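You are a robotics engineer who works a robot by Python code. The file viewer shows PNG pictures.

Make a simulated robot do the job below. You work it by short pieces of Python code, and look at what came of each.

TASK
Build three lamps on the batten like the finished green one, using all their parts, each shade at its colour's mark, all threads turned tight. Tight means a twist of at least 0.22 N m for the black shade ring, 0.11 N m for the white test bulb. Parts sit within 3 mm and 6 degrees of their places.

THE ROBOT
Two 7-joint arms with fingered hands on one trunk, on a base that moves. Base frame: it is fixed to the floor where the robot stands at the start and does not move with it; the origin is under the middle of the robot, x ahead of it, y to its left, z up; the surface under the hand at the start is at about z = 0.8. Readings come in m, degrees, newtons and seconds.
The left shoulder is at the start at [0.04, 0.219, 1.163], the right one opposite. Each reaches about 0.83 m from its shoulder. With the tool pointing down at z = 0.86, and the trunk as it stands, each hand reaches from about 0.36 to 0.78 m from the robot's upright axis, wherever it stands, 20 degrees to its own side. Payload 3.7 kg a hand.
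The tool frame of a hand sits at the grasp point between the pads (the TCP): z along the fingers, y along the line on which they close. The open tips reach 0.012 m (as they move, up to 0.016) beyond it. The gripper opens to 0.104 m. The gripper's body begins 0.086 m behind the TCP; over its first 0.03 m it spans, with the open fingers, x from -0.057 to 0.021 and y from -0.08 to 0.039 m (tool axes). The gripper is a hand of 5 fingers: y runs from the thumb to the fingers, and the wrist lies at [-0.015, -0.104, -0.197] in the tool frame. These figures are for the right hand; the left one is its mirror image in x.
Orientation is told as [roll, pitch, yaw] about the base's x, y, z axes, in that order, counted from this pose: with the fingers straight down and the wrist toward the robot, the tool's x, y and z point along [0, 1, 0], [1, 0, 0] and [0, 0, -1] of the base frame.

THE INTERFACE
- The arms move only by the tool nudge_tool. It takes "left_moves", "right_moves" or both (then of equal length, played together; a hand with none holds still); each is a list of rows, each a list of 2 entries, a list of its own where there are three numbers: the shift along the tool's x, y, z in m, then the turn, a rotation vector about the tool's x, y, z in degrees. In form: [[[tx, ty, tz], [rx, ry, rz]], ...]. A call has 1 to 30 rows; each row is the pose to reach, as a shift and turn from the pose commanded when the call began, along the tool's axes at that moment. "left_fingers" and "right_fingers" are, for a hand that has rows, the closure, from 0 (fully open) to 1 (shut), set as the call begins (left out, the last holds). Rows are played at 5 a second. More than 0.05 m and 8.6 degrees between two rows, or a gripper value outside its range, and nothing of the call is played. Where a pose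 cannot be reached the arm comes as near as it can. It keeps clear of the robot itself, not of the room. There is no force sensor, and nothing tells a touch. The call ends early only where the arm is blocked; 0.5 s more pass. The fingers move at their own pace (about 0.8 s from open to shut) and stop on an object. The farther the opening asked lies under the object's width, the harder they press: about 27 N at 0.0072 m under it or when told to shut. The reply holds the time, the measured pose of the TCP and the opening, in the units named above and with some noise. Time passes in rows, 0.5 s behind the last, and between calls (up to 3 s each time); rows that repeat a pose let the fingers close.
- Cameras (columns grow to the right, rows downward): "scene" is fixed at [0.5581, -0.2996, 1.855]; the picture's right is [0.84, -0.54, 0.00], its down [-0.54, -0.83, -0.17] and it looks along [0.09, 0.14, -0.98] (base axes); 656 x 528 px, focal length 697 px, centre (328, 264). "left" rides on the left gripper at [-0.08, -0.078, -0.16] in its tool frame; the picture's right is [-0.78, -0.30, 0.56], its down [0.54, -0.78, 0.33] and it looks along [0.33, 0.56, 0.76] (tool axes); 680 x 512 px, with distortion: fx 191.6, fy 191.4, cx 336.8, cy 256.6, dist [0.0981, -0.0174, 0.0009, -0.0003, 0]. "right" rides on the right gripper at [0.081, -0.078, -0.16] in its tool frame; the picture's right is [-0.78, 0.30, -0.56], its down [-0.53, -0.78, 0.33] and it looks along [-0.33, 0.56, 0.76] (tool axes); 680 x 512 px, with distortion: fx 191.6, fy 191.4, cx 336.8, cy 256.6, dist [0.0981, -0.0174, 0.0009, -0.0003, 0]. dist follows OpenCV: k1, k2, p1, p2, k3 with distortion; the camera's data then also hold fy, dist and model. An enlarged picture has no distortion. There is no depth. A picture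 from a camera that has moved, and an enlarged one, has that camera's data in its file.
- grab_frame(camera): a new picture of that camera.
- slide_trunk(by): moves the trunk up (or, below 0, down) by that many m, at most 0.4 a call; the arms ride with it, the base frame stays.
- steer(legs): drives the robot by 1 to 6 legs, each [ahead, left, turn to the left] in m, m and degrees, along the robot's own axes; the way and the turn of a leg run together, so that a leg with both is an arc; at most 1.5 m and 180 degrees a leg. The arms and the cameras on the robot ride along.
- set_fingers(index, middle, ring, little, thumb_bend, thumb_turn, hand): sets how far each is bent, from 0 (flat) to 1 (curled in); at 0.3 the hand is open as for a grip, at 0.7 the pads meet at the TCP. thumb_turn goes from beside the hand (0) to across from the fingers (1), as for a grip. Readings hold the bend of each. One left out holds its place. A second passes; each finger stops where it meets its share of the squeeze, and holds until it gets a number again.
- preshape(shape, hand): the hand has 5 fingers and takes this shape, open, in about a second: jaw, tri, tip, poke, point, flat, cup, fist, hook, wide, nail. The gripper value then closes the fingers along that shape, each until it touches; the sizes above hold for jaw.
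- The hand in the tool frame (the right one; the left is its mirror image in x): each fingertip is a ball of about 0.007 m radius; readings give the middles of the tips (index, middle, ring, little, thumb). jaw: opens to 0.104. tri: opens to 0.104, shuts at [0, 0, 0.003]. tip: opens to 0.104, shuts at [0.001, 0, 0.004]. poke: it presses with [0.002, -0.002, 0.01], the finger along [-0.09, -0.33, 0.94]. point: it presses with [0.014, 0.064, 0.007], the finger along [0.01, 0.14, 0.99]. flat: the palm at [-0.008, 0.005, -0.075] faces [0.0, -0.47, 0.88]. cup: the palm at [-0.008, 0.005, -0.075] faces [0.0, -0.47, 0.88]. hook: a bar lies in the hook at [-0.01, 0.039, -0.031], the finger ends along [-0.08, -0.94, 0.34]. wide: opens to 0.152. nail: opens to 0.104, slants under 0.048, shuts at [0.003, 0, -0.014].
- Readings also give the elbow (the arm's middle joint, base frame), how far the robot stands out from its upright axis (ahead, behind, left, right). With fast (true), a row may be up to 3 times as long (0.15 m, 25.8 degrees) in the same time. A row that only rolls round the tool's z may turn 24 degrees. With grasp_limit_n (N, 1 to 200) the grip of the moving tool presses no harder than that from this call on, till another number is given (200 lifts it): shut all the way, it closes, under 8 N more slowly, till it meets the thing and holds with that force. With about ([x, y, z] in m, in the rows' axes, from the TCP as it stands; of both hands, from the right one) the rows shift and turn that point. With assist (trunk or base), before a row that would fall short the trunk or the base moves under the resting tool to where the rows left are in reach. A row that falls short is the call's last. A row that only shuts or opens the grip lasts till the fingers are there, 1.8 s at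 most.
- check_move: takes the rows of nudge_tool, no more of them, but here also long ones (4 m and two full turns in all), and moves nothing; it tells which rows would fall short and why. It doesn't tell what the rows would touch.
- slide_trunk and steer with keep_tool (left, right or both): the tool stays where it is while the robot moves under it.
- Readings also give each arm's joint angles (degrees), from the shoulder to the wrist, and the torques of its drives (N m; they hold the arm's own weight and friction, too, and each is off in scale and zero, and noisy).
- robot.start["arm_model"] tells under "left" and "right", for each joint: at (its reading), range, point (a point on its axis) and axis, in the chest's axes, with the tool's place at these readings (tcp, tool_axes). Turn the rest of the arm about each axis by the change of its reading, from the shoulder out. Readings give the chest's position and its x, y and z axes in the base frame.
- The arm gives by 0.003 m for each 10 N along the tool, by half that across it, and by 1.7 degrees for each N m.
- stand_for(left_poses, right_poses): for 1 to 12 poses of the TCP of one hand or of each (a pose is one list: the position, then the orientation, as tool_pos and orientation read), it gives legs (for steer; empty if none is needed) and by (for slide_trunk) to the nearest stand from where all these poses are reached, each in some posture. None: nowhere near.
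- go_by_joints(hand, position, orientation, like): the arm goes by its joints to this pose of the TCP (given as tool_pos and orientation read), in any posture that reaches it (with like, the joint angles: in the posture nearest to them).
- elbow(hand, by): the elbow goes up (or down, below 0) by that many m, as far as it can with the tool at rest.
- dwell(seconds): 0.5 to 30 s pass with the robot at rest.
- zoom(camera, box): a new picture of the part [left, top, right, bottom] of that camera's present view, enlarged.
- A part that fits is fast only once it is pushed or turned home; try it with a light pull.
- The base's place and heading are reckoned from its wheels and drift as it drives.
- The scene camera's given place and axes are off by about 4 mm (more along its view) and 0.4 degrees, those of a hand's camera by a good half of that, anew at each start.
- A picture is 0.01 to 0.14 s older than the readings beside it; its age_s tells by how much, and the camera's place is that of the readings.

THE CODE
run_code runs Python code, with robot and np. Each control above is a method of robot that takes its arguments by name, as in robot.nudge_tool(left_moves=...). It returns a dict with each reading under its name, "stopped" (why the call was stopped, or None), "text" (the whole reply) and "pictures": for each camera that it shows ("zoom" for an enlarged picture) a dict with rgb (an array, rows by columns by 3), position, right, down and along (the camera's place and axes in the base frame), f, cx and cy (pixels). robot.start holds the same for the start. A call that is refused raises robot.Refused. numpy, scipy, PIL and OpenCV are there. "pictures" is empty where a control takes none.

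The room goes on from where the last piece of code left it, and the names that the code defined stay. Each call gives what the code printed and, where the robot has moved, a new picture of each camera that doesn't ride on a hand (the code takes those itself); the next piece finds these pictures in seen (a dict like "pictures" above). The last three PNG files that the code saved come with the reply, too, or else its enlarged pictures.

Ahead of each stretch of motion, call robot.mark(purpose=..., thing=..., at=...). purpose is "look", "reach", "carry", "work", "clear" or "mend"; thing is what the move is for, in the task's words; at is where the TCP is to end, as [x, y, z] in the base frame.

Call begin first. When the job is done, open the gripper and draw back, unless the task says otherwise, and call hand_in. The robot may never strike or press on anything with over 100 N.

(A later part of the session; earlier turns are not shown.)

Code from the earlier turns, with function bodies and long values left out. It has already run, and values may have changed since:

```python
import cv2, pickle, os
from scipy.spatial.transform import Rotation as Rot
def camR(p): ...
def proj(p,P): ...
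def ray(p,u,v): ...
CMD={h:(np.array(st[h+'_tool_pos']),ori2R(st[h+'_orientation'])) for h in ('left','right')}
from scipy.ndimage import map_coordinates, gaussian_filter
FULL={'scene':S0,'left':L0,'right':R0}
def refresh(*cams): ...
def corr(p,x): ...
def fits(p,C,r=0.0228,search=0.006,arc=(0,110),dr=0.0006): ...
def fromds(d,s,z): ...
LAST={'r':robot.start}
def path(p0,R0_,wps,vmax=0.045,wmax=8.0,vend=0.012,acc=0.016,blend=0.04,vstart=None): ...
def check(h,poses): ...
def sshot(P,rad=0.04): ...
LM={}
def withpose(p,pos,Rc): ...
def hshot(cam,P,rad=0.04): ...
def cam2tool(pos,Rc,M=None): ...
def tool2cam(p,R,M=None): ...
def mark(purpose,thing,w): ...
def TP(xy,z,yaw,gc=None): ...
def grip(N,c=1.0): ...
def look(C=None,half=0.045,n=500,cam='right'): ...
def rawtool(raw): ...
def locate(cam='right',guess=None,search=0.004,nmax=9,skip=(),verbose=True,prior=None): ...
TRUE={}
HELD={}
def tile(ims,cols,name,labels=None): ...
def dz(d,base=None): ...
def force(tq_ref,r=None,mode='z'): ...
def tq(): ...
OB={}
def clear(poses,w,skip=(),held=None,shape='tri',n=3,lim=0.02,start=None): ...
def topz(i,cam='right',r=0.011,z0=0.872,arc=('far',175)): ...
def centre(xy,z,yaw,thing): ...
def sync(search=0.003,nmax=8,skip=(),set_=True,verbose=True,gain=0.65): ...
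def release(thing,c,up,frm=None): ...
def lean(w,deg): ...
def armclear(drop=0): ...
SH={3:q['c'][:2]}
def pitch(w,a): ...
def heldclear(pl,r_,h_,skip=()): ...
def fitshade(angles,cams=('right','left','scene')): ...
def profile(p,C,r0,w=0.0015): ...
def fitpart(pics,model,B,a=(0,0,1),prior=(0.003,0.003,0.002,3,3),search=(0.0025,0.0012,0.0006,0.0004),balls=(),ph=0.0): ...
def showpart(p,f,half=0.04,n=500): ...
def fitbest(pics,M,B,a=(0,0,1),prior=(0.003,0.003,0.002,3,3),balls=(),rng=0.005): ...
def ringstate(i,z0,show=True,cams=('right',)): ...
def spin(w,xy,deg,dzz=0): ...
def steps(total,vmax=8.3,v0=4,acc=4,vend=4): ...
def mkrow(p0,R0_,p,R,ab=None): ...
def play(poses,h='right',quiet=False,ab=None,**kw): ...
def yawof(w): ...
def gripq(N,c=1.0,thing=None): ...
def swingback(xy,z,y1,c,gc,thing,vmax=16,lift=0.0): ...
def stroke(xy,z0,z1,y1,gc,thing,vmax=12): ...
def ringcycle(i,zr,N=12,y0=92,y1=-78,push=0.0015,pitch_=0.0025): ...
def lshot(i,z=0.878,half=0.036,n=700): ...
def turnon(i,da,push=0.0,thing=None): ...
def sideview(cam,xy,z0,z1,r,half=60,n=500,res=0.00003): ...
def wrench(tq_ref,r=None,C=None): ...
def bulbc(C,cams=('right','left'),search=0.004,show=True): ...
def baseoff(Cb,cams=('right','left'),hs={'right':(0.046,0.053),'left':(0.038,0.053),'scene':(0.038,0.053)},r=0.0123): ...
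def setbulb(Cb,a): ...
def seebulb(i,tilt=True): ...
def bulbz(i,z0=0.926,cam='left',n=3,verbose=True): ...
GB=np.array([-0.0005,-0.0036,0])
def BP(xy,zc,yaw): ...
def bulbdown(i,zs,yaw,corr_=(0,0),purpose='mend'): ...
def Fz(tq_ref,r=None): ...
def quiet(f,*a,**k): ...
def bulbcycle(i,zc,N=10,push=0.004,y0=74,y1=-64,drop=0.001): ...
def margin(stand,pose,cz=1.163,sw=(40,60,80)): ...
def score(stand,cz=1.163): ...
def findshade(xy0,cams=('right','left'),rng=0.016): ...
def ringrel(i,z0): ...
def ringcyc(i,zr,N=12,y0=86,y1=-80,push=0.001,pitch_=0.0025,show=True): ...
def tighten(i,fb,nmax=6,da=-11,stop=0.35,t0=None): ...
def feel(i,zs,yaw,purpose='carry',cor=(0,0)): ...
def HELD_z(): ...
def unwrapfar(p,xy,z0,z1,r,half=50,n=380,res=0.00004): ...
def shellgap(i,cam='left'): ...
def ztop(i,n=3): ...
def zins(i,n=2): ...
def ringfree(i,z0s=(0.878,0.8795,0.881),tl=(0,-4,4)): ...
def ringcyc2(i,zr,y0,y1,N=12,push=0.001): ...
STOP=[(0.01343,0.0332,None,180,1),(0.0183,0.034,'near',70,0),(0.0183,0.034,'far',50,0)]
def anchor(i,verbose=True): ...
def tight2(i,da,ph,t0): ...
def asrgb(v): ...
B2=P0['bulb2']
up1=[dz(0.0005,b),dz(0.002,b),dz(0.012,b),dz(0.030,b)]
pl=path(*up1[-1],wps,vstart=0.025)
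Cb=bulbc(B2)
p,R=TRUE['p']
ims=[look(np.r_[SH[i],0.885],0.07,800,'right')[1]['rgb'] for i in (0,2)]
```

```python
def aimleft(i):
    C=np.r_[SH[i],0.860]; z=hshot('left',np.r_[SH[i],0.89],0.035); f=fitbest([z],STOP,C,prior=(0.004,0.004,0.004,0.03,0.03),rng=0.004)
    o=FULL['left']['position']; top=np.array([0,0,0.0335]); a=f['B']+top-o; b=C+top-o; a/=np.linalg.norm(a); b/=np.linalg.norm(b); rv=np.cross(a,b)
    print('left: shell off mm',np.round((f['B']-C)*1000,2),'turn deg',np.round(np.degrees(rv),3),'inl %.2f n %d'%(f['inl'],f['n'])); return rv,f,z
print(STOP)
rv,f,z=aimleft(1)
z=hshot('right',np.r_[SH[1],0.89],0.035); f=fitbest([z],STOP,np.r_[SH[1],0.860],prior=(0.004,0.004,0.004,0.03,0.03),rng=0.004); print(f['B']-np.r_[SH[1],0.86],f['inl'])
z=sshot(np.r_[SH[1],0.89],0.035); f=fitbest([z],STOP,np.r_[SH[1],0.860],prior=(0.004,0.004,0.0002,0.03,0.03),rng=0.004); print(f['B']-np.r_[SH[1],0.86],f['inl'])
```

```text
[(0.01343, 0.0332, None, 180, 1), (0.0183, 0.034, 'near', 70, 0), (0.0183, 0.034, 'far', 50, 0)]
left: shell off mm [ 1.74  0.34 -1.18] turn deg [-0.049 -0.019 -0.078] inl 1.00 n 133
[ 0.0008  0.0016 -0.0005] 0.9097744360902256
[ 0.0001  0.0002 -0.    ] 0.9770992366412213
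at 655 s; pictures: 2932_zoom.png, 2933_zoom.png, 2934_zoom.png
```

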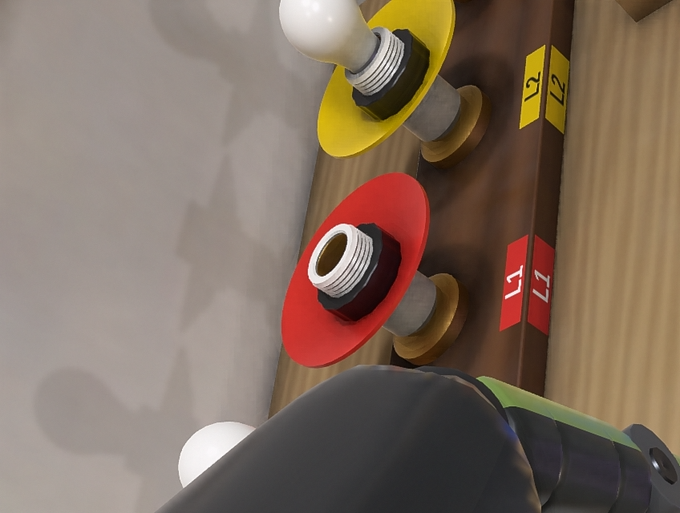

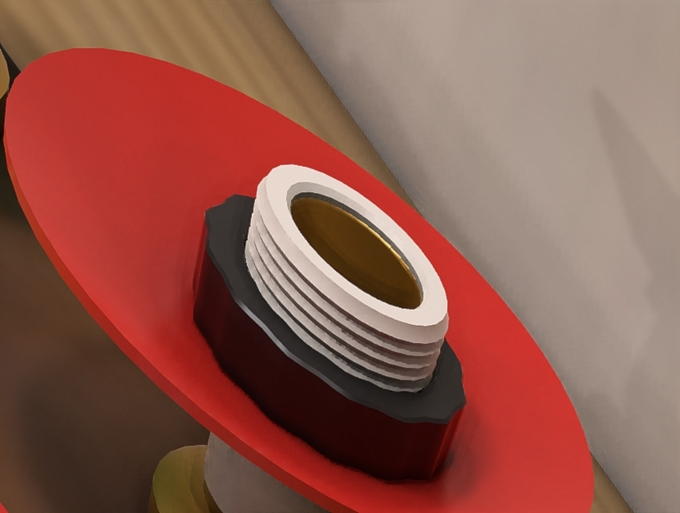

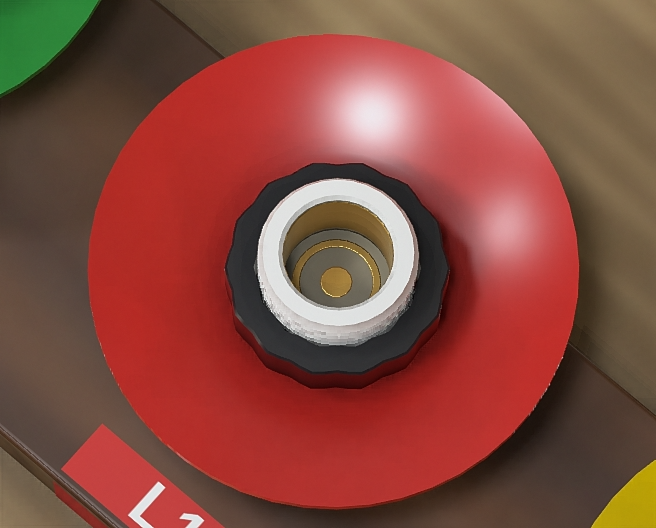

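```python
def fixleft(i):
    rv,f,z=aimleft(i); g=FULL['left']; FULL['left']=corr(g,np.r_[0,0,0,rv]); rv2,_,_=aimleft(i); return rv2
fixleft(1)
for i in (0,2,3): bulbz(i,0.9245,n=1)
Cb=bulbc(B2); p,R=TRUE['p']; print('in tool',R.T@(Cb-p))
```

```text
left: shell off mm [ 1.68  0.36 -1.15] turn deg [-0.049 -0.019 -0.078] inl 1.00 n 133
left: shell off mm [ 2.16  1.24 -1.29] turn deg [-0.083 -0.012 -0.152] inl 1.00 n 133
L0 bulb z 0.92373 +-0.00000 lateral 2.29 mm rms 0.06
L2 bulb z 0.92368 +-0.00000 lateral 2.44 mm rms 0.06
L3 bulb z 0.92425 +-0.00000 lateral 1.77 mm rms 0.05
right rms 0.00005 n 48; left rms 0.00007 n 47; centre [ 0.6698 -0.3678  0.8578] gap mm [np.float64(0.55), np.float64(0.55)]
in tool [ 0.0012 -0.0026  0.0309]
at 655 s; pictures: 2939_zoom.png, 2940_zoom.png, 2941_zoom.png
```

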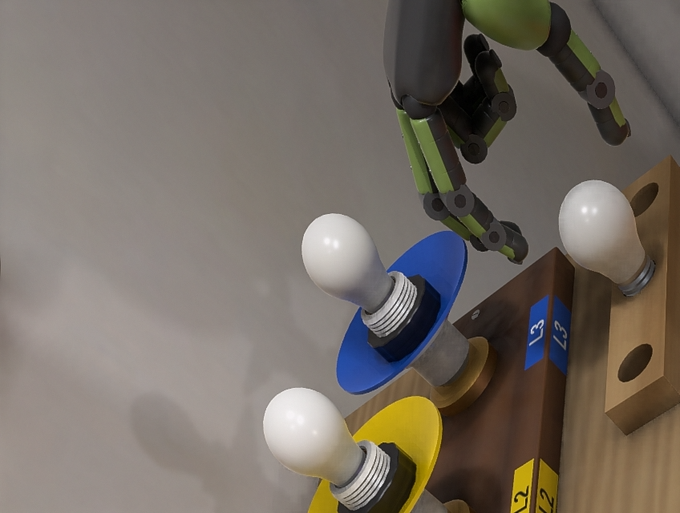

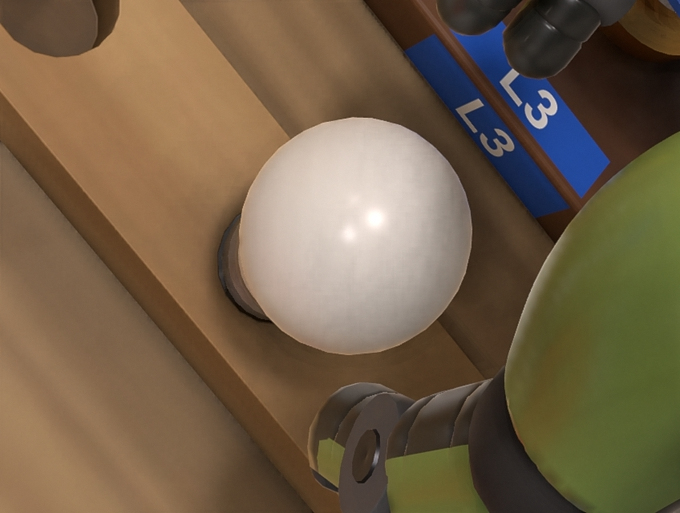

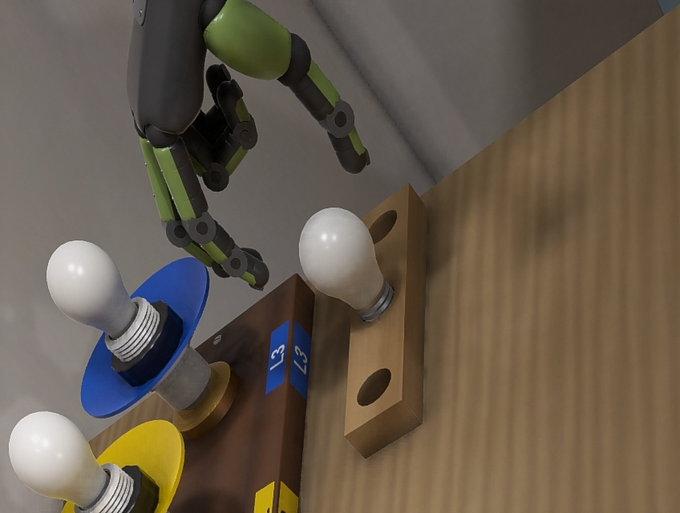

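```python
def fixleft(i):
    for k in range(2):
        rv,f,z=aimleft(i); g=FULL['left']; FULL['left']=withpose(g,g['position'],(Rot.from_rotvec(rv).as_matrix()@camR(g).T).T)
fixleft(1)
for i in (0,2,3): bulbz(i,0.9245,n=1)
Cb=bulbc(B2); p,R=TRUE['p']; print('in tool',R.T@(Cb-p))
tile([look(Cb,0.06,300)[1]['rgb']],1,'a.png')
```

```text
left: shell off mm [ 2.1   1.28 -1.24] turn deg [-0.083 -0.011 -0.152] inl 1.00 n 133
left: shell off mm [ 1.95 -0.93 -1.  ] turn deg [-0.001 -0.    -0.001] inl 1.00 n 133
L0 bulb z 0.92410 +-0.00000 lateral 0.47 mm rms 0.06
L2 bulb z 0.92445 +-0.00000 lateral 0.16 mm rms 0.08
L3 bulb z 0.92531 +-0.00000 lateral -0.83 mm rms 0.06
right rms 0.00005 n 48; left rms 0.00007 n 48; centre [ 0.6678 -0.368   0.8598] gap mm [np.float64(0.28), np.float64(0.28)]
in tool [ 0.0022 -0.0043  0.0288]
at 655 s; pictures: a.png
```

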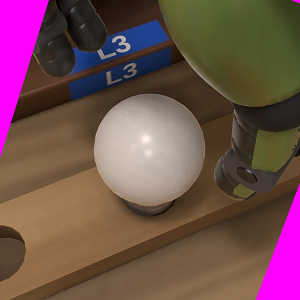

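```python
g=TP(B2[:2]+[0.0003,0],0.8606,22,gc=GB); b=CMD['right']
rows=[((b[0]*0.55+g[0]*0.45),g[1]),(np.r_[g[0][:2],0.8655],g[1]),g]
mark('reach','white test bulb',g); play(rows); r=grip(10)
hi=dz(0.057,g); mark('carry','white test bulb',BP(SH[1],0.958,74)); play([dz(0.006,g),dz(0.02,g),dz(0.04,g),hi])
del OB['bulb2']; LM.pop('bulb2',None)
sync(); p,R=TRUE['p']; HELD.update(C=np.array([-0.0005,-0.0036,0.0023]),a=np.array([0,0,-1.])); Cb=bulbc(p+R@HELD['C']); a,ims=baseoff(Cb); setbulb(Cb,a); tile(ims,2,'a.png')
```

```text
t=656.4 right pos [ 0.672  -0.3631  0.8608] ori [-0.2 -0.2 38. ] err mm [0.2 2.3 0.2] deg [-0.03 -0.28  0.01] open 0.0649 q [94.5, 80.4, -115.7, 115.5, 65.4, -35.3, 24.6] chest z 1.1608 
t=657.9 right pos [ 0.6718 -0.3633  0.8608] ori [-0.3 -0.1 37.9] err mm [-0.   2.1  0.2] deg [-0.18 -0.26 -0.09] open 0.0376 q [94.5, 80.4, -115.7, 115.6, 65.4, -35.3, 24.6] chest z 1.1608 
[[0.0096, 0.0239, 0.0044], [-0.0092, 0.0262, 0.0043], [-0.0252, -0.0071, -0.0557], [-0.0363, -0.0084, -0.0629], [0.0, -0.0281, 0.0031]] [0.57, 0.56, 0.96, 0.97, 0.55, 1.0]
t=659.2 right pos [ 0.6685 -0.3652  0.9185] ori [-0.3 -0.3 38. ] err mm [-3.3  0.2  0.9] deg [-0.05 -0.42  0.01] open 0.0355 q [99.9, 83.3, -110.0, 118.4, 74.4, -44.8, 19.0] chest z 1.1608 
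locate right lab2:0.1 lab1:0.1 shift [-0.3  0.1  0.1] [-0.02 -0.01  0.01] sd 0.63
true [ 0.6719 -0.3642  0.9175] [-0.24 -0.22 38.15] minus cmd mm [ 0.06  1.24 -0.07] deg [-0.05 -0.32  0.16]
right rms 0.00004 n 28; left rms 0.00005 n 26; centre [ 0.6704 -0.3669  0.9177] gap mm [np.float64(0.04), np.float64(0.04)]
right off 2.05 mm r 0.0128; left off 3.40 mm r 0.0123; tilt deg [4.16 1.72] cond 2.8
centre in tool mm [-1.2  -2.9  -0.18] axis in tool [-1.45  4.55]
at 659 s; pictures: scene, a.png
```

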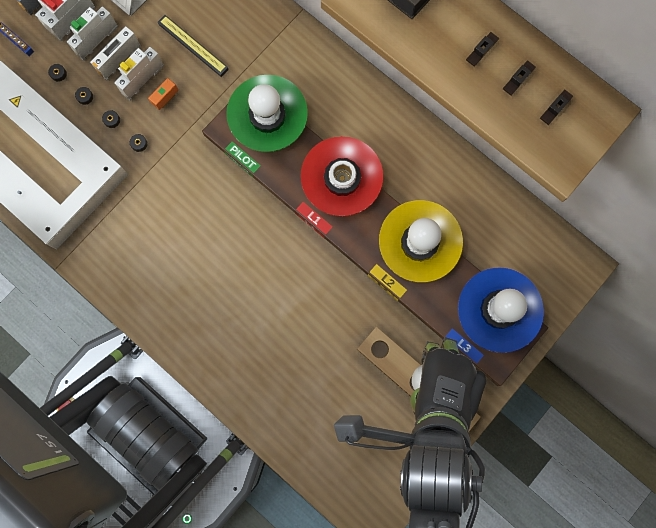

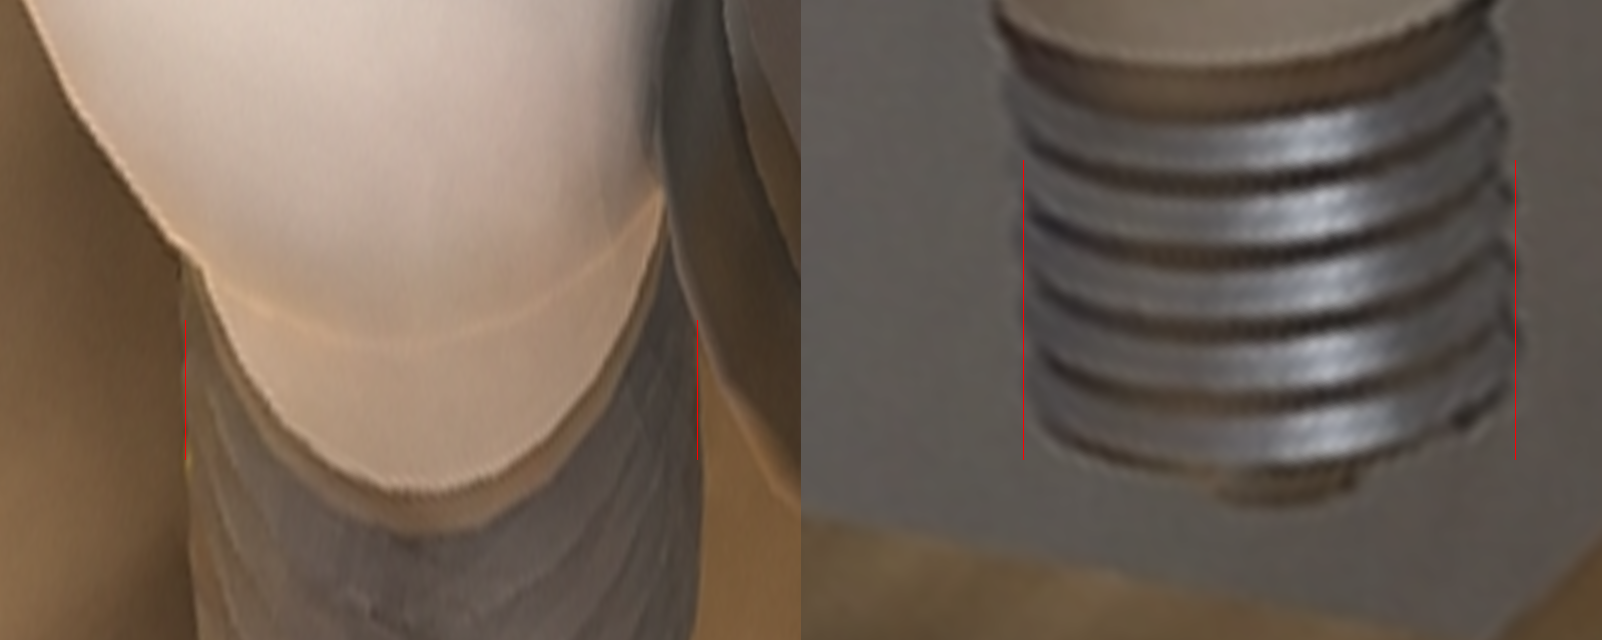

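```python
wps=[BP(fromds(0.565,-0.42,0)[:2],0.955,40),BP(fromds(0.61,-0.28,0)[:2],0.972,64),BP(SH[1],0.968,74),BP(SH[1],0.957,74)]
pl=path(*CMD['right'],wps,vmax=0.04); print(len(pl),check('right',pl),clear(pl,0.04,held=(0.013,0.03),lim=0.03,start=CMD['right']))
```

```text
12 every row is in reach {'L1': 4}
at 659 s; pictures: scene
```

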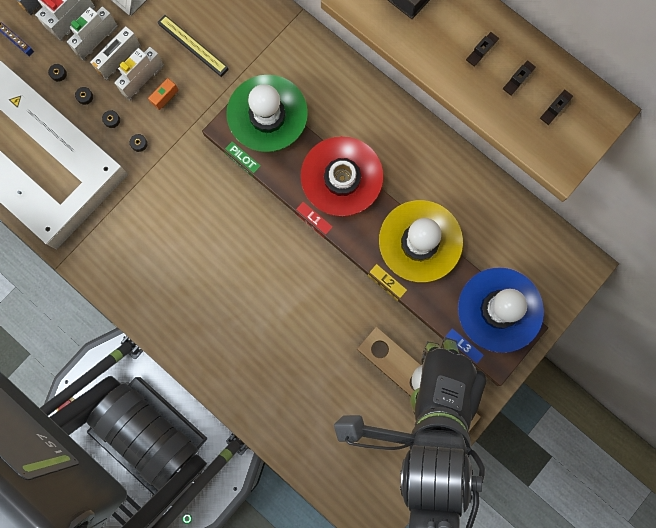

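```python
r=play(pl); sync(); Cb,a,ims=seebulb(1); setbulb(Cb,a)
tile([look(Cb-[0,0,0.04],0.04,700)[1]['rgb'],look(Cb-[0,0,0.04],0.045,700,'left')[1]['rgb']],2,'a.png'); tile(ims,2,'b.png')
```

```text
t=662.9 right pos [ 0.736  -0.0555  0.9582] ori [-1.4 -4.6 89.5] err mm [0.7 0.4 1.2] deg [ 0.04  0.06 -0.54] open 0.0355 q [90.4, 28.4, -94.3, 70.5, 116.5, -51.3, -41.3] chest z 1.1639 
locate right pbulb:0.2 lab1:0.2 labP:0.1 shift [-0.1  0.2 -0.3] [-0.05 -0.01  0.08] sd 0.51
true [ 0.736  -0.0557  0.9563] [-1.18 -4.48 89.72] minus cmd mm [ 0.64  0.22 -0.76] deg [-0.08  0.28 -0.3 ]
right rms 0.00005 n 28; left rms 0.00007 n 35; centre [ 0.7371 -0.0588  0.9561] gap mm [np.float64(0.45), np.float64(0.45)]
right off 0.40 mm r 0.0124; left off 0.10 mm r 0.0124; tilt deg [-0.35  0.31] cond 1.4
centre off mm [0.6  0.05] base off [ 0.9  -0.22]
centre in tool mm [-1.18 -3.07 -0.04] axis in tool [-0.83  4.78]
at 663 s; pictures: scene, a.png, b.png
```

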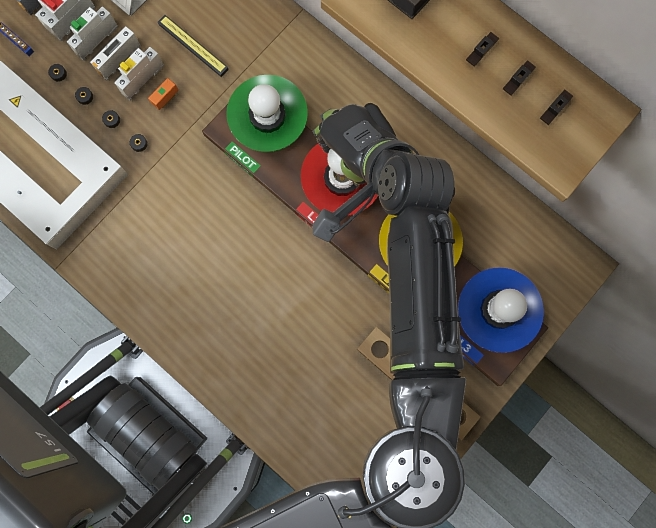

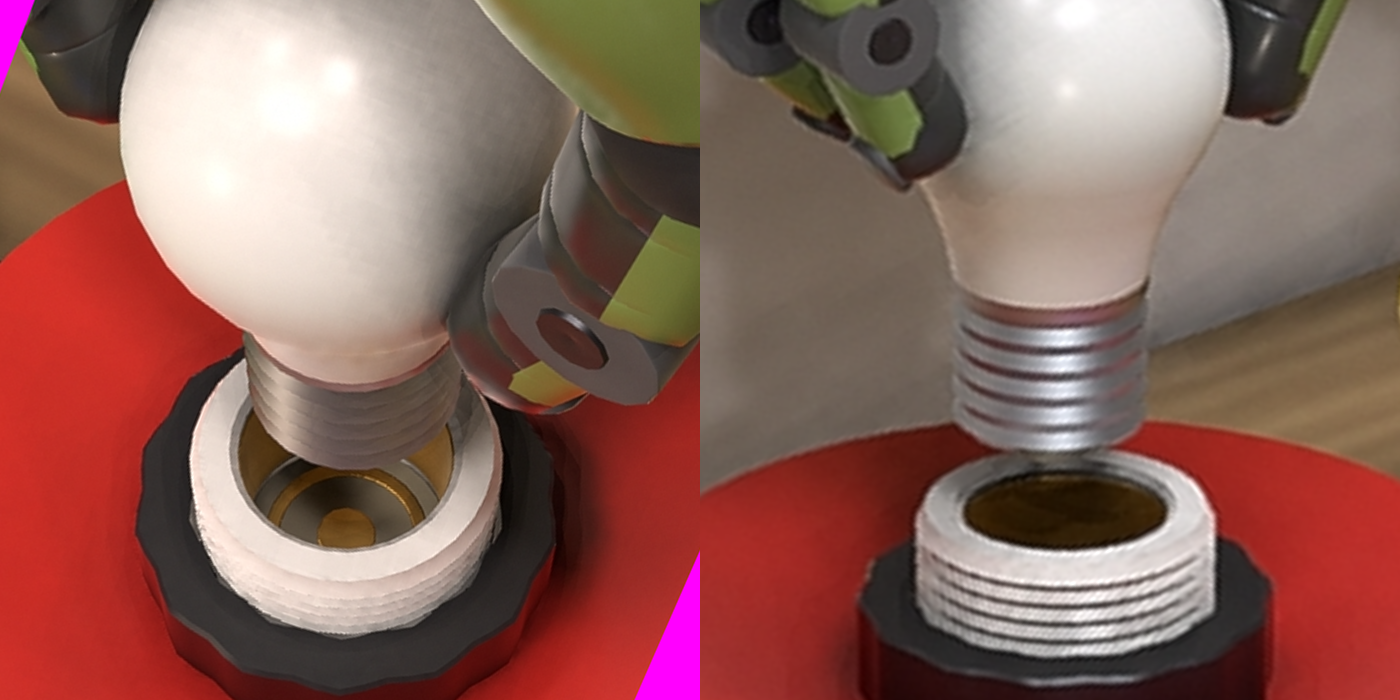

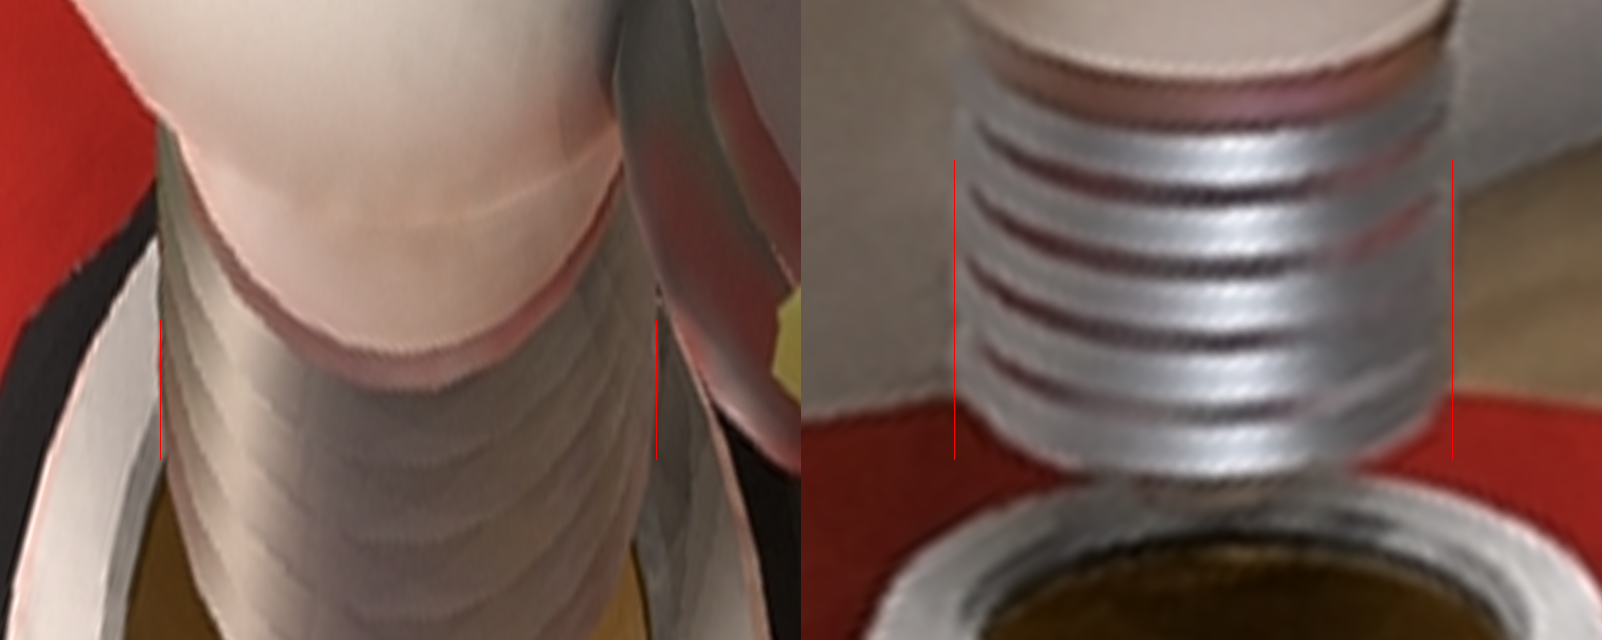

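```python
def lateral(cam,C,h0,h1,r,dr=0.0006,lim=0.005,res=0.00004):
    """middle between the two silhouette edges of an upright cylinder, across the view; returns (unit across, offset from C, radius, picture)"""
    p=hshot(cam,np.r_[C[:2],(h0+h1)/2],0.035); v=C[:2]-p['position'][:2]; v/=np.linalg.norm(v); u=np.array([v[1],-v[0],0])
    t=np.arange(-r-0.007,r+0.007,res); h=np.arange(h1+0.004,h0-0.004,-res); Tt,Hh=np.meshgrid(t,h); P=np.r_[C[:2],0]+Tt[...,None]*u+Hh[...,None]*np.array([0,0,1.])
    uv=proj(p,P.reshape(-1,3)).reshape(Tt.shape+(2,)).astype(np.float32); I=cv2.remap(p['rgb'],uv[...,0],uv[...,1],cv2.INTER_CUBIC)
    G=np.linalg.norm(cv2.Sobel(cv2.GaussianBlur(I.astype(np.float32),(0,0),2.5),cv2.CV_32F,1,0),axis=-1); m=(h>=h0)&(h<=h1); g=np.sqrt(G[m]).mean(0); best=(-1,)
    for rr in np.arange(r-dr,r+dr,res):
        k=int(round(rr/res)); s=g[:-2*k]+g[2*k:]; tc=t[k:len(t)-k]; s=np.where(abs(tc)<lim,s,0); j=s.argmax()
        if s[j]>best[0]: best=(s[j],tc[j],rr)
    I=I.copy(); ii=np.where(m)[0]
    for sg in (-1,1):
        x=int((best[1]+sg*best[2]-t[0])/res); cv2.line(I,(x,ii[0]),(x,ii[-1]),(0,255,0),1)
    return u[:2],best[1],best[2],I
ims=[]
for c in ('left','right'):
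    u,o,r_,I=lateral(c,SH[1],0.884,0.8915,0.0192); print(c,u,'shell off %.2f r %.4f'%(o*1000,r_)); ims.append(cv2.resize(I,None,fx=.7,fy=.7))
tile(ims,1,'b.png')
fixleft(1); anchor(1); Cb,a,_=seebulb(1)
for c in ('left','right'):
    u,o,r_,I=lateral(c,SH[1],0.884,0.8915,0.0192); print(c,'shell off %.2f r %.4f'%(o*1000,r_))
```

```text
left [-0.4366 -0.8997] shell off 1.80 r 0.0195
right [ 0.7154 -0.6987] shell off -0.20 r 0.0196
left: shell off mm [ 2.9  -3.3  -1.19] turn deg [0.073 0.019 0.125] inl 0.97 n 125
left: shell off mm [ 2.77 -1.37 -1.47] turn deg [-0.001 -0.004  0.002] inl 0.98 n 123
anchor shift [-0.3 -0.7  0.3] inl 0.96 n 107 true-cmd [-0.  -0.2  0.1]
right rms 0.00005 n 29; left rms 0.00005 n 32; centre [ 0.7381 -0.0578  0.955 ] gap mm [np.float64(0.03), np.float64(0.03)]
right off 0.40 mm r 0.0126; left off 0.35 mm r 0.0118; tilt deg [-0.11  0.54] cond 1.4
centre off mm [1.57 1.02] base off [1.67 0.54]
left shell off 0.08 r 0.0195
right shell off -0.16 r 0.0197
at 663 s; pictures: b.png
```

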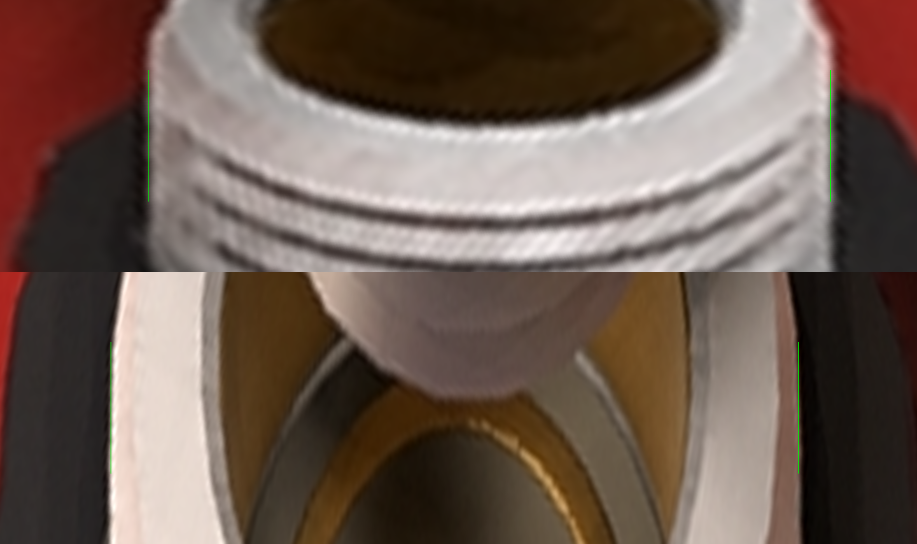

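```python
def relb(i,base=True,verbose=True):
    """bulb centre and base relative to the shell, both cameras re-aimed on the shell"""
    quiet(anchor,i); refresh_left=None
    rv,f,z=quiet(aimleft,i); g=FULL['left']; FULL['left']=withpose(g,g['position'],(Rot.from_rotvec(rv).as_matrix()@camR(g).T).T)
    p,R=TRUE['p']; Cb=quiet(bulbc,p+R@HELD['C']); U=[];S=[];Bs=[]; ims=[]
    for c in ('right','left'):
        u,o,r_,I=lateral(c,SH[i],0.884,0.8915,0.0195,dr=0.0003,lim=0.002); U.append(u); S.append(o)
    U=np.array(U); sh=SH[i]+np.linalg.solve(U,np.array(S)); off=Cb[:2]-sh; a=R@HELD['a']
    if base:
        lo=0.8945-Cb[2]; hl=(0.034,min(0.050,-lo-0.002)); a,ims=quiet(baseoff,Cb,hs={'right':(0.044,0.051),'left':hl})
    tip=off-0.05*a[:2]
    if verbose: print('z %.4f centre off'%Cb[2],np.round(off*1000,2),'tip off',np.round(tip*1000,2),'tilt',np.round(np.degrees(a[:2]),2),'shell corr',np.round((sh-SH[i])*1000,2),'inl %.2f'%f['inl'])
    return Cb,off,a,ims
Cb,off,a,ims=relb(1); Cb,off,a,ims=relb(1); setbulb(Cb,a); tile(ims,2,'b.png')
```

```text
z 0.9550 centre off [1.78 1.02] tip off [2.49 1.14] tilt [-0.81 -0.14] shell corr [-0.21 -0.01] inl 0.99
z 0.9550 centre off [1.74 0.99] tip off [2.45 1.11] tilt [-0.81 -0.14] shell corr [-0.21 -0.01] inl 0.98
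centre in tool mm [-2.19 -2.08  1.12] axis in tool [-0.41  4.34]
at 663 s; pictures: b.png
```

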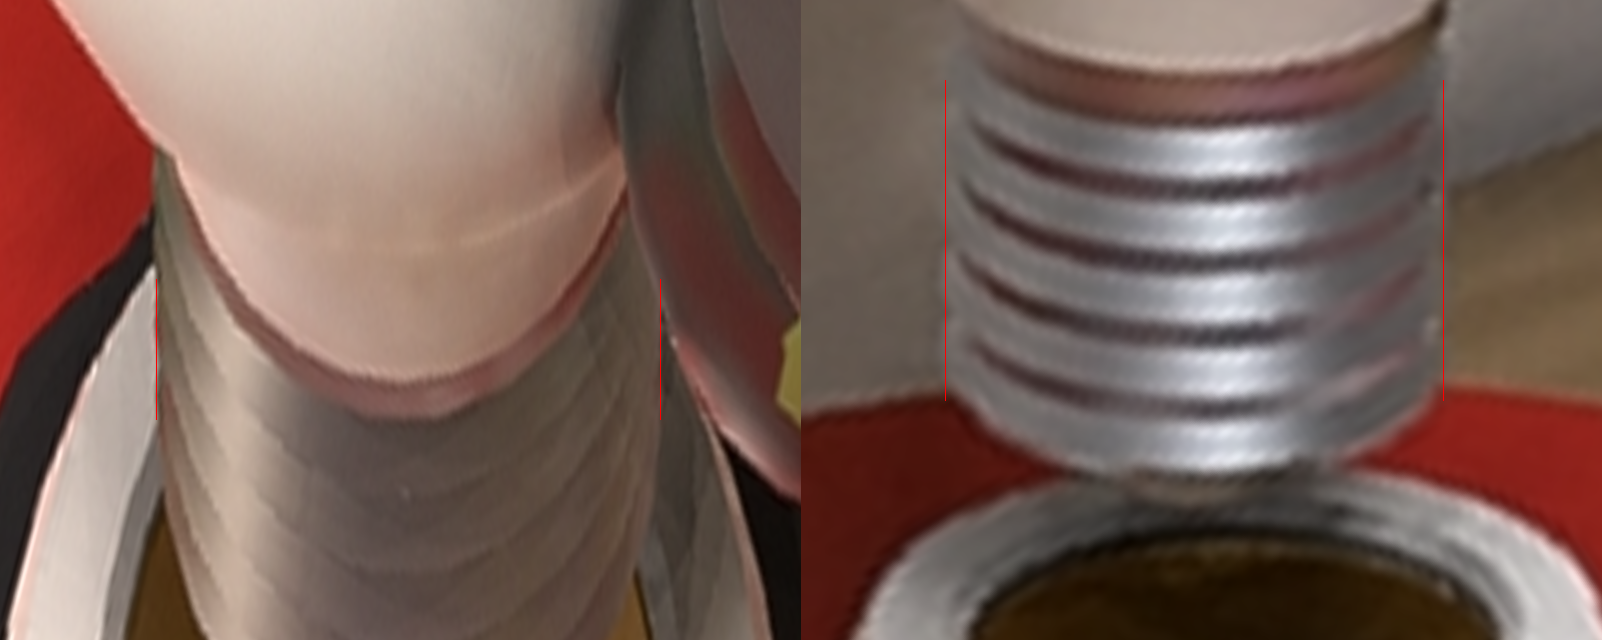

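```python
def nudgeb(Cb,off,a,zc,gain=1.0,lev=1.0,dyaw=0,n=2):
    """move the held bulb by the measured error: centre onto the axis, upright, centre height zc"""
    p,R=CMD['right']; pt,Rt=TRUE['p']; c=p+R@(Rt.T@(Cb-pt)); v=np.cross(a,[0,0,1.])*lev; rows=[]
    for k in range(1,n+1):
        f=k/n; fl=min(1,f*2 if n>1 else 1); Q=Rot.from_rotvec([0,0,np.radians(dyaw*f)]).as_matrix()@Rot.from_rotvec(v*fl).as_matrix()
        rows.append((c+np.r_[-gain*off*fl,(zc-Cb[2])*f]+Q@(p-c),Q@R))
    return rows
print(yawof(CMD['right']),LAST['r']['time'])
Cb,off,a,ims=relb(1); TF=tq()
rows=nudgeb(Cb,off,a,0.9495,lev=0.7); mark('carry','white test bulb on L1',BP(SH[1],0.9335,74)); play(rows)
Cb,off,a,ims=relb(1); print(force(TF)); tile(ims,2,'b.png')
```

```text
73.93002775714427 662.9
z 0.9551 centre off [1.78 1.09] tip off [2.45 1.09] tilt [-0.77 -0.01] shell corr [-0.21 -0.01] inl 0.99
t=663.8 right pos [ 0.7353 -0.0572  0.9524] ori [-0.9 -4.6 89.5] err mm [ 1.3 -0.3  1.4] deg [ 0.08 -0.09 -0.38] open 0.0355 q [89.7, 28.7, -94.1, 70.8, 116.6, -51.2, -41.5] chest z 1.1639 
z 0.9524 centre off [-0.46 -0.94] tip off [ 0.2  -0.33] tilt [-0.75 -0.69] shell corr [-0.07 -0.21] inl 0.90
Fz 0.2 | F(robot axes) [-0.1 -0.8  0.6]
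at 664 s; pictures: scene, b.png
```

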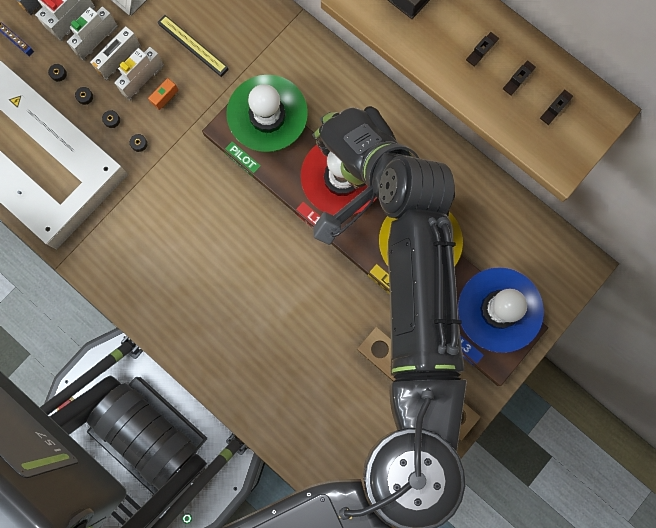

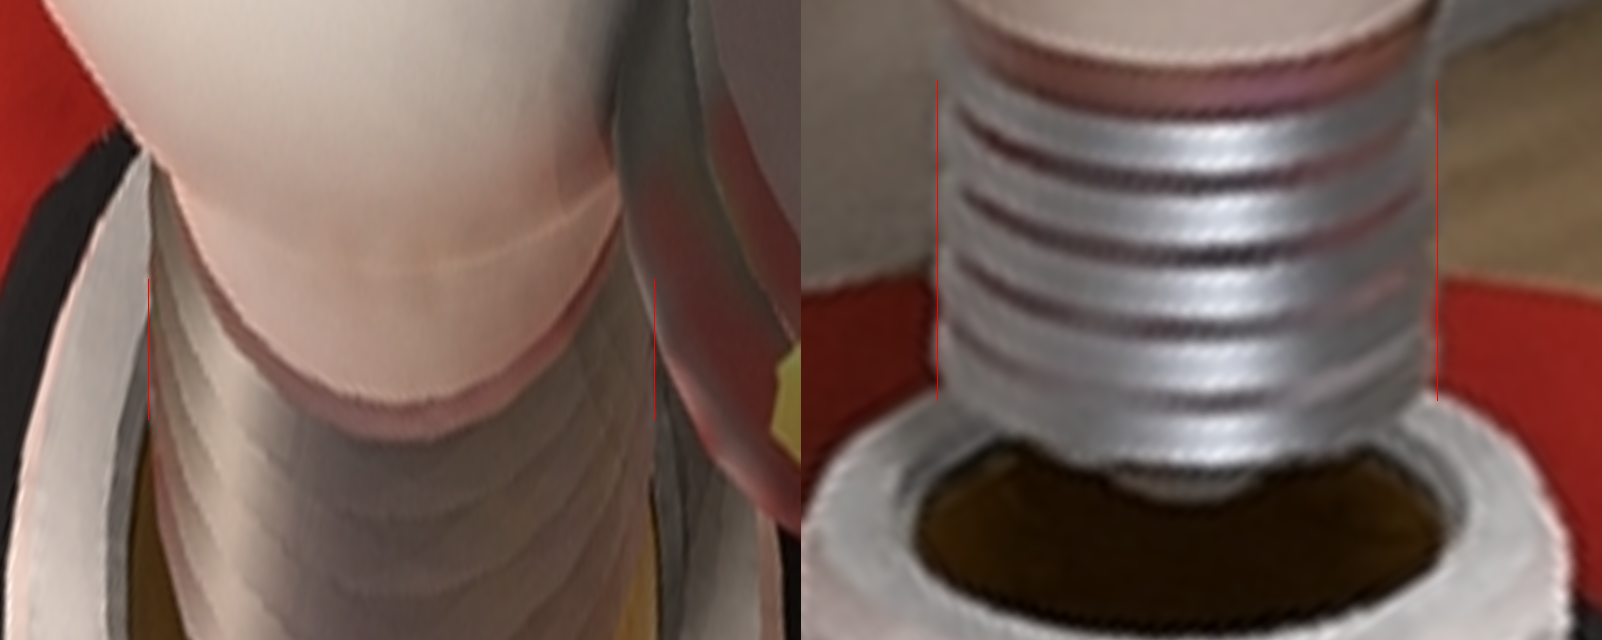

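```python
def relb(i,zg=None,base=True,verbose=True):
    refresh('right'); raw=FULL['right']; FULL['right']=withpose(raw,*tool2cam(*rawtool(raw))); TRUE['p']=cam2tool(FULL['right']['position'],camR(FULL['right']))
    rv,f,z=quiet(aimleft,i); g=FULL['left']; FULL['left']=withpose(g,g['position'],(Rot.from_rotvec(rv).as_matrix()@camR(g).T).T)
    p,R=TRUE['p']; C0=p+R@HELD['C']; U=[];S=[];Cc=[];Bs=[];Hs=[];ims=[]; zc=None
    for c in ('left','right'):
        G=np.r_[SH[i],C0[2]] if c=='left' else C0
        zz=hshot(c,G,0.05); fs_=fits(zz,G,0.0224,search=0.005,dr=0); o,d=ray(fs_['pic'],*fs_['uvc'])
        u,os_,r_,I=lateral(c,SH[i],0.884,0.8915,0.0195,dr=0.0003,lim=0.004)
        if c=='left': t=(SH[i]-o[:2])@d[:2]/(d[:2]@d[:2]); P=o+t*d; zc=P[2]
        else: P=o+d*(zc-o[2])/d[2]
        U.append(u); S.append(os_); Cc.append((P[:2]-SH[i])@u-os_)
        h0,h1=(max(zc-0.050,0.8965),zc-0.034) if c=='left' else (max(zc-0.051,0.890),zc-0.044)
        if base and h1-h0>0.002:
            u,ob_,r_,I=lateral(c,SH[i],h0,h1,0.0124,dr=0.0004,lim=0.004); Bs.append(ob_-os_); Hs.append(zc-(h0+h1)/2); ims.append(cv2.resize(I,(700,300)))
    U=np.array(U); off=np.linalg.solve(U,np.array(Cc)); a=R@HELD['a']; s=''
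    if len(Bs)==2:
        sl=np.linalg.solve(U,(np.array(Cc)-np.array(Bs))/np.array(Hs)); a=np.r_[sl,1]; a/=np.linalg.norm(a); s='seen'
    if verbose: print('z %.4f centre off'%zc,np.round(off*1000,2),'tip off',np.round((off-0.05*a[:2])*1000,2),'tilt',np.round(np.degrees(a[:2]),2),s,'| lat C',np.round(np.array(Cc)*1000,2),'B',np.round(np.array(Bs)*1000,2),'S',np.round(np.array(S)*1000,2),'inl %.2f'%f['inl'])
    return np.r_[SH[i]+off,zc],off,a,ims
for k in range(2): Cb,off,a,ims=relb(1)
tile(ims,1,'b.png')
```

```text
z 0.9530 centre off [-0.17 -0.58] tip off [ 0.03 -0.28] tilt [-0.22 -0.34] seen | lat C [0.6  0.28] B [0.3  0.22] S [0.3  0.22] inl 0.88
z 0.9531 centre off [-0.17 -0.59] tip off [ 0.15 -0.34] tilt [-0.36 -0.28] seen | lat C [0.6  0.29] B [0.3  0.34] S [0.3  0.22] inl 0.88
at 664 s; pictures: b.png
```

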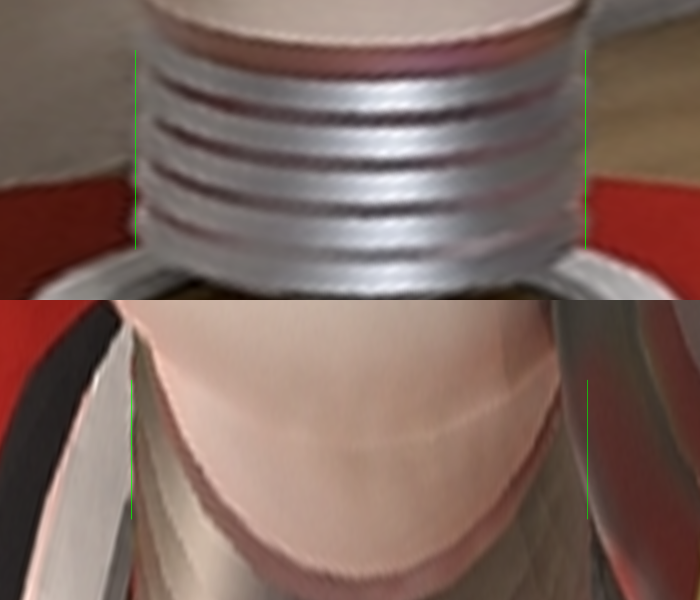

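```python
def aimleft(i):
    """turn of the left camera that puts the shell where it is: sideways from its two flanks, up and down from the near rim of its top"""
    u,os_,r_,I=lateral('left',SH[i],0.884,0.8915,0.0195,dr=0.0003,lim=0.004)
    p=hshot('left',np.r_[SH[i],0.89],0.035); o=p['position']; xy=SH[i]+u*os_; v=o[:2]-xy; a0=np.arctan2(v[1],v[0])
    an=a0+np.radians(np.linspace(-45,45,60)); res=0.00004; zz=np.arange(0.887,0.8995,res); A,Zz=np.meshgrid(an,zz)
    P=np.stack([xy[0]+0.01343*np.cos(A),xy[1]+0.01343*np.sin(A),Zz],-1).reshape(-1,3); uv=proj(p,P).reshape(A.shape+(2,)).astype(np.float32)
    I=cv2.remap(p['rgb'],uv[...,0],uv[...,1],cv2.INTER_CUBIC).astype(np.float32); pr=gaussian_filter(I.mean((1,2)),3); gr=-np.gradient(pr); zt=zz[gr.argmax()]
    a=np.r_[xy,zt]-o; b=np.r_[SH[i],ZNEAR]-o; a/=np.linalg.norm(a); b/=np.linalg.norm(b)
    print('left: sideways %.2f near rim z %.5f grad %.1f'%(os_*1000,zt,gr.max())); return np.cross(a,b),dict(inl=gr.max(),pr=pr,zz=zz),p
ZNEAR=0.8938
rv,f,p_=aimleft(1); print(np.round(f['pr'][::10]))
for k in range(3): Cb,off,a,ims=relb(1)
rv,f,p_=aimleft(1); bulbz(0,0.9245,n=1); bulbz(2,0.9245,n=1); print(TRUE['p'][0]+TRUE['p'][1]@HELD['C'])
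```

```text
left: sideways 0.30 near rim z 0.89684 grad 10.1
[203. 208. 200. 167. 109. 115. 183. 215. 212. 192. 130. 110. 176. 224. 217. 207. 206. 205. 204. 200. 192. 185. 188. 202. 167.  72.  16.  13.  18.  17.  17.
  17.]
z 0.9502 centre off [-0.16 -0.63] tip off [ 0.2  -0.47] tilt [-0.41 -0.18] seen | lat C [0.63 0.32] B [0.38 0.46] S [-0.06  0.18] inl 9.55
z 0.9502 centre off [-0.17 -0.62] tip off [-0.   -0.32] tilt [-0.19 -0.35] seen | lat C [0.63 0.31] B [0.34 0.22] S [0.02 0.22] inl 9.44
z 0.9502 centre off [-0.16 -0.65] tip off [ 0.2  -0.46] tilt [-0.41 -0.21] seen | lat C [0.65 0.33] B [0.38 0.46] S [-0.02  0.18] inl 10.20
left: sideways -0.02 near rim z 0.89380 grad 9.5
L0 bulb z 0.92434 +-0.00000 lateral 0.44 mm rms 0.05
L2 bulb z 0.92414 +-0.00000 lateral 0.40 mm rms 0.08
[ 0.7365 -0.0596  0.9495]
at 664 s; pictures: 3072_zoom.png, 3073_zoom.png, 3074_zoom.png
```

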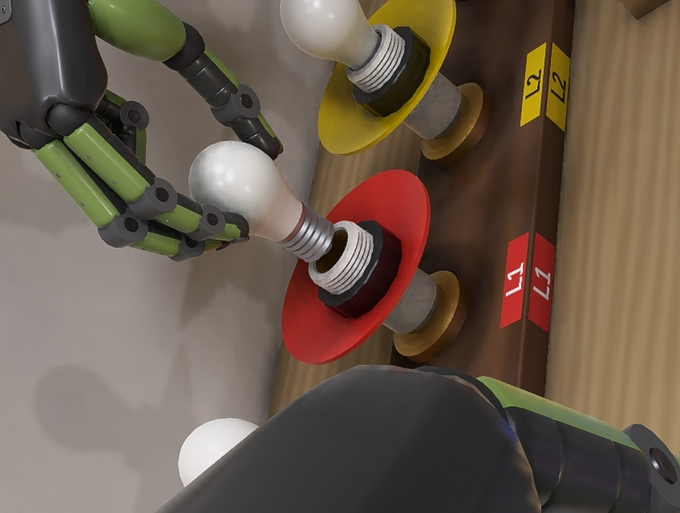

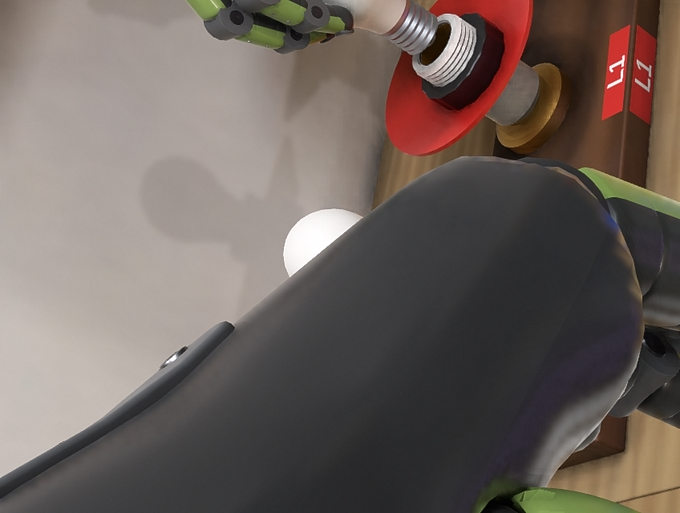

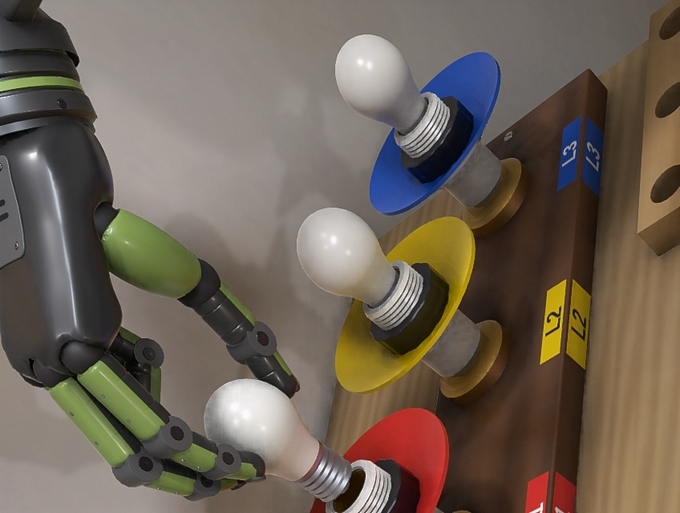

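```python
def _prof(i):
    u,os_,r_,I=lateral('left',SH[i],0.884,0.8915,0.0195,dr=0.0003,lim=0.004)
    p=hshot('left',np.r_[SH[i],0.89],0.035); o=p['position']; xy=SH[i]+u*os_; v=o[:2]-xy; a0=np.arctan2(v[1],v[0])
    an=a0+np.radians(np.linspace(-30,30,60)); zz=np.arange(0.874,0.9005,0.00004); A,Zz=np.meshgrid(an,zz)
    P=np.stack([xy[0]+0.0192*np.cos(A),xy[1]+0.0192*np.sin(A),Zz],-1).reshape(-1,3); uv=proj(p,P).reshape(A.shape+(2,)).astype(np.float32)
    I=cv2.remap(p['rgb'],uv[...,0],uv[...,1],cv2.INTER_CUBIC).astype(np.float32); return zz,gaussian_filter(I.mean((1,2)),2),xy,o,os_,p
zz_,TPL,_,_,_,_=_prof(1); TM=(zz_>0.878)&(zz_<0.8935)
def aimleft(i):
    zz,pr,xy,o,os_,p=_prof(i); ii=np.where(TM)[0]; t=TPL[ii]-TPL[ii].mean(); ks=np.arange(-90,91)
    cc=[np.corrcoef(t,pr[ii+k])[0,1] for k in ks]; k=ks[int(np.argmax(cc))]
    a=np.r_[xy,0.89+k*0.00004]-o; b=np.r_[SH[i],0.89]-o; a/=np.linalg.norm(a); b/=np.linalg.norm(b)
    print('left: sideways %.2f up %.2f cc %.2f'%(os_*1000,k*0.04,max(cc))); return np.cross(a,b),dict(inl=max(cc)),p
def feel2(i,zs,dyaw=0,gain=0.6,lev=0.4,purpose='carry',lim=1.8):
    Cb,off,a,ims=relb(i,verbose=False); t0=tq(); mark(purpose,'white test bulb on L%d'%i,BP(SH[i],zs[-1],yawof(CMD['right'])+dyaw*len(zs))); zcmd=Cb[2]
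    for zc in zs:
        play(nudgeb(Cb,off,a,Cb[2]+zc-zcmd,gain=gain,lev=lev if Cb[2]>0.936 else 0,dyaw=dyaw),quiet=True); zcmd=zc; F=Fz(t0)
        print('asked %.4f Fz %.1f'%(zc,F),end=' '); Cb,off,a,ims=relb(i)
        if F>lim and Cb[2]-zc>0.001: break
    tile([look(Cb-[0,0,0.03],0.04,600)[1]['rgb'],look(Cb-[0,0,0.03],0.045,600,'left')[1]['rgb']],2,'a.png'); return Cb,off,a,F
Cb,off,a,F=feel2(1,[0.947,0.944,0.941,0.938,0.935,0.932,0.929])
```

```text
asked 0.9470 Fz -0.7 z 0.9468 centre off [-0.03  0.38] tip off [-0.29  0.62] tilt [ 0.29 -0.27] seen | lat C [-0.33 -0.29] B [-0.42 -0.62] S [0.02 1.22] inl 1.00
asked 0.9440 Fz -0.1 z 0.9444 centre off [ 0.73 -0.68] tip off [ 0.47 -0.56] tilt [ 0.3  -0.13] seen | lat C [0.29 0.99] B [0.3  0.74] S [-0.02  0.3 ] inl 1.00
asked 0.9410 Fz -0.1 z 0.9407 centre off [ 0.4  -0.73] tip off [ 0.49 -0.8 ] tilt [-0.1   0.07] seen | lat C [0.49 0.8 ] B [0.5 0.9] S [0.02 1.1 ] inl 1.00
asked 0.9380 Fz -0.3 z 0.9373 centre off [-0.28  0.76] tip off [-0.93  1.05] tilt [ 0.75 -0.33] seen | lat C [-0.56 -0.73] B [-0.54 -1.34] S [0.02 0.82] inl 1.00
asked 0.9350 Fz -0.3 z 0.9345 centre off [-0.46  0.06] tip off [ 0.1  -0.01] tilt [-0.64  0.07]  | lat C [ 0.15 -0.37] B [0.18] S [-0.02 -0.06] inl 1.00
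asked 0.9320 Fz -0.5 z 0.9311 centre off [-0.29 -0.33] tip off [ 0.28 -0.48] tilt [-0.65  0.17]  | lat C [0.43 0.03] B [] S [ 0.02 -0.3 ] inl 1.00
asked 0.9290 Fz -0.3 z 0.9283 centre off [ 0.45 -0.04] tip off [ 0.98 -0.09] tilt [-0.62  0.06]  | lat C [-0.16  0.34] B [] S [0.02 0.06] inl 1.00
at 668 s; pictures: scene, a.png
```

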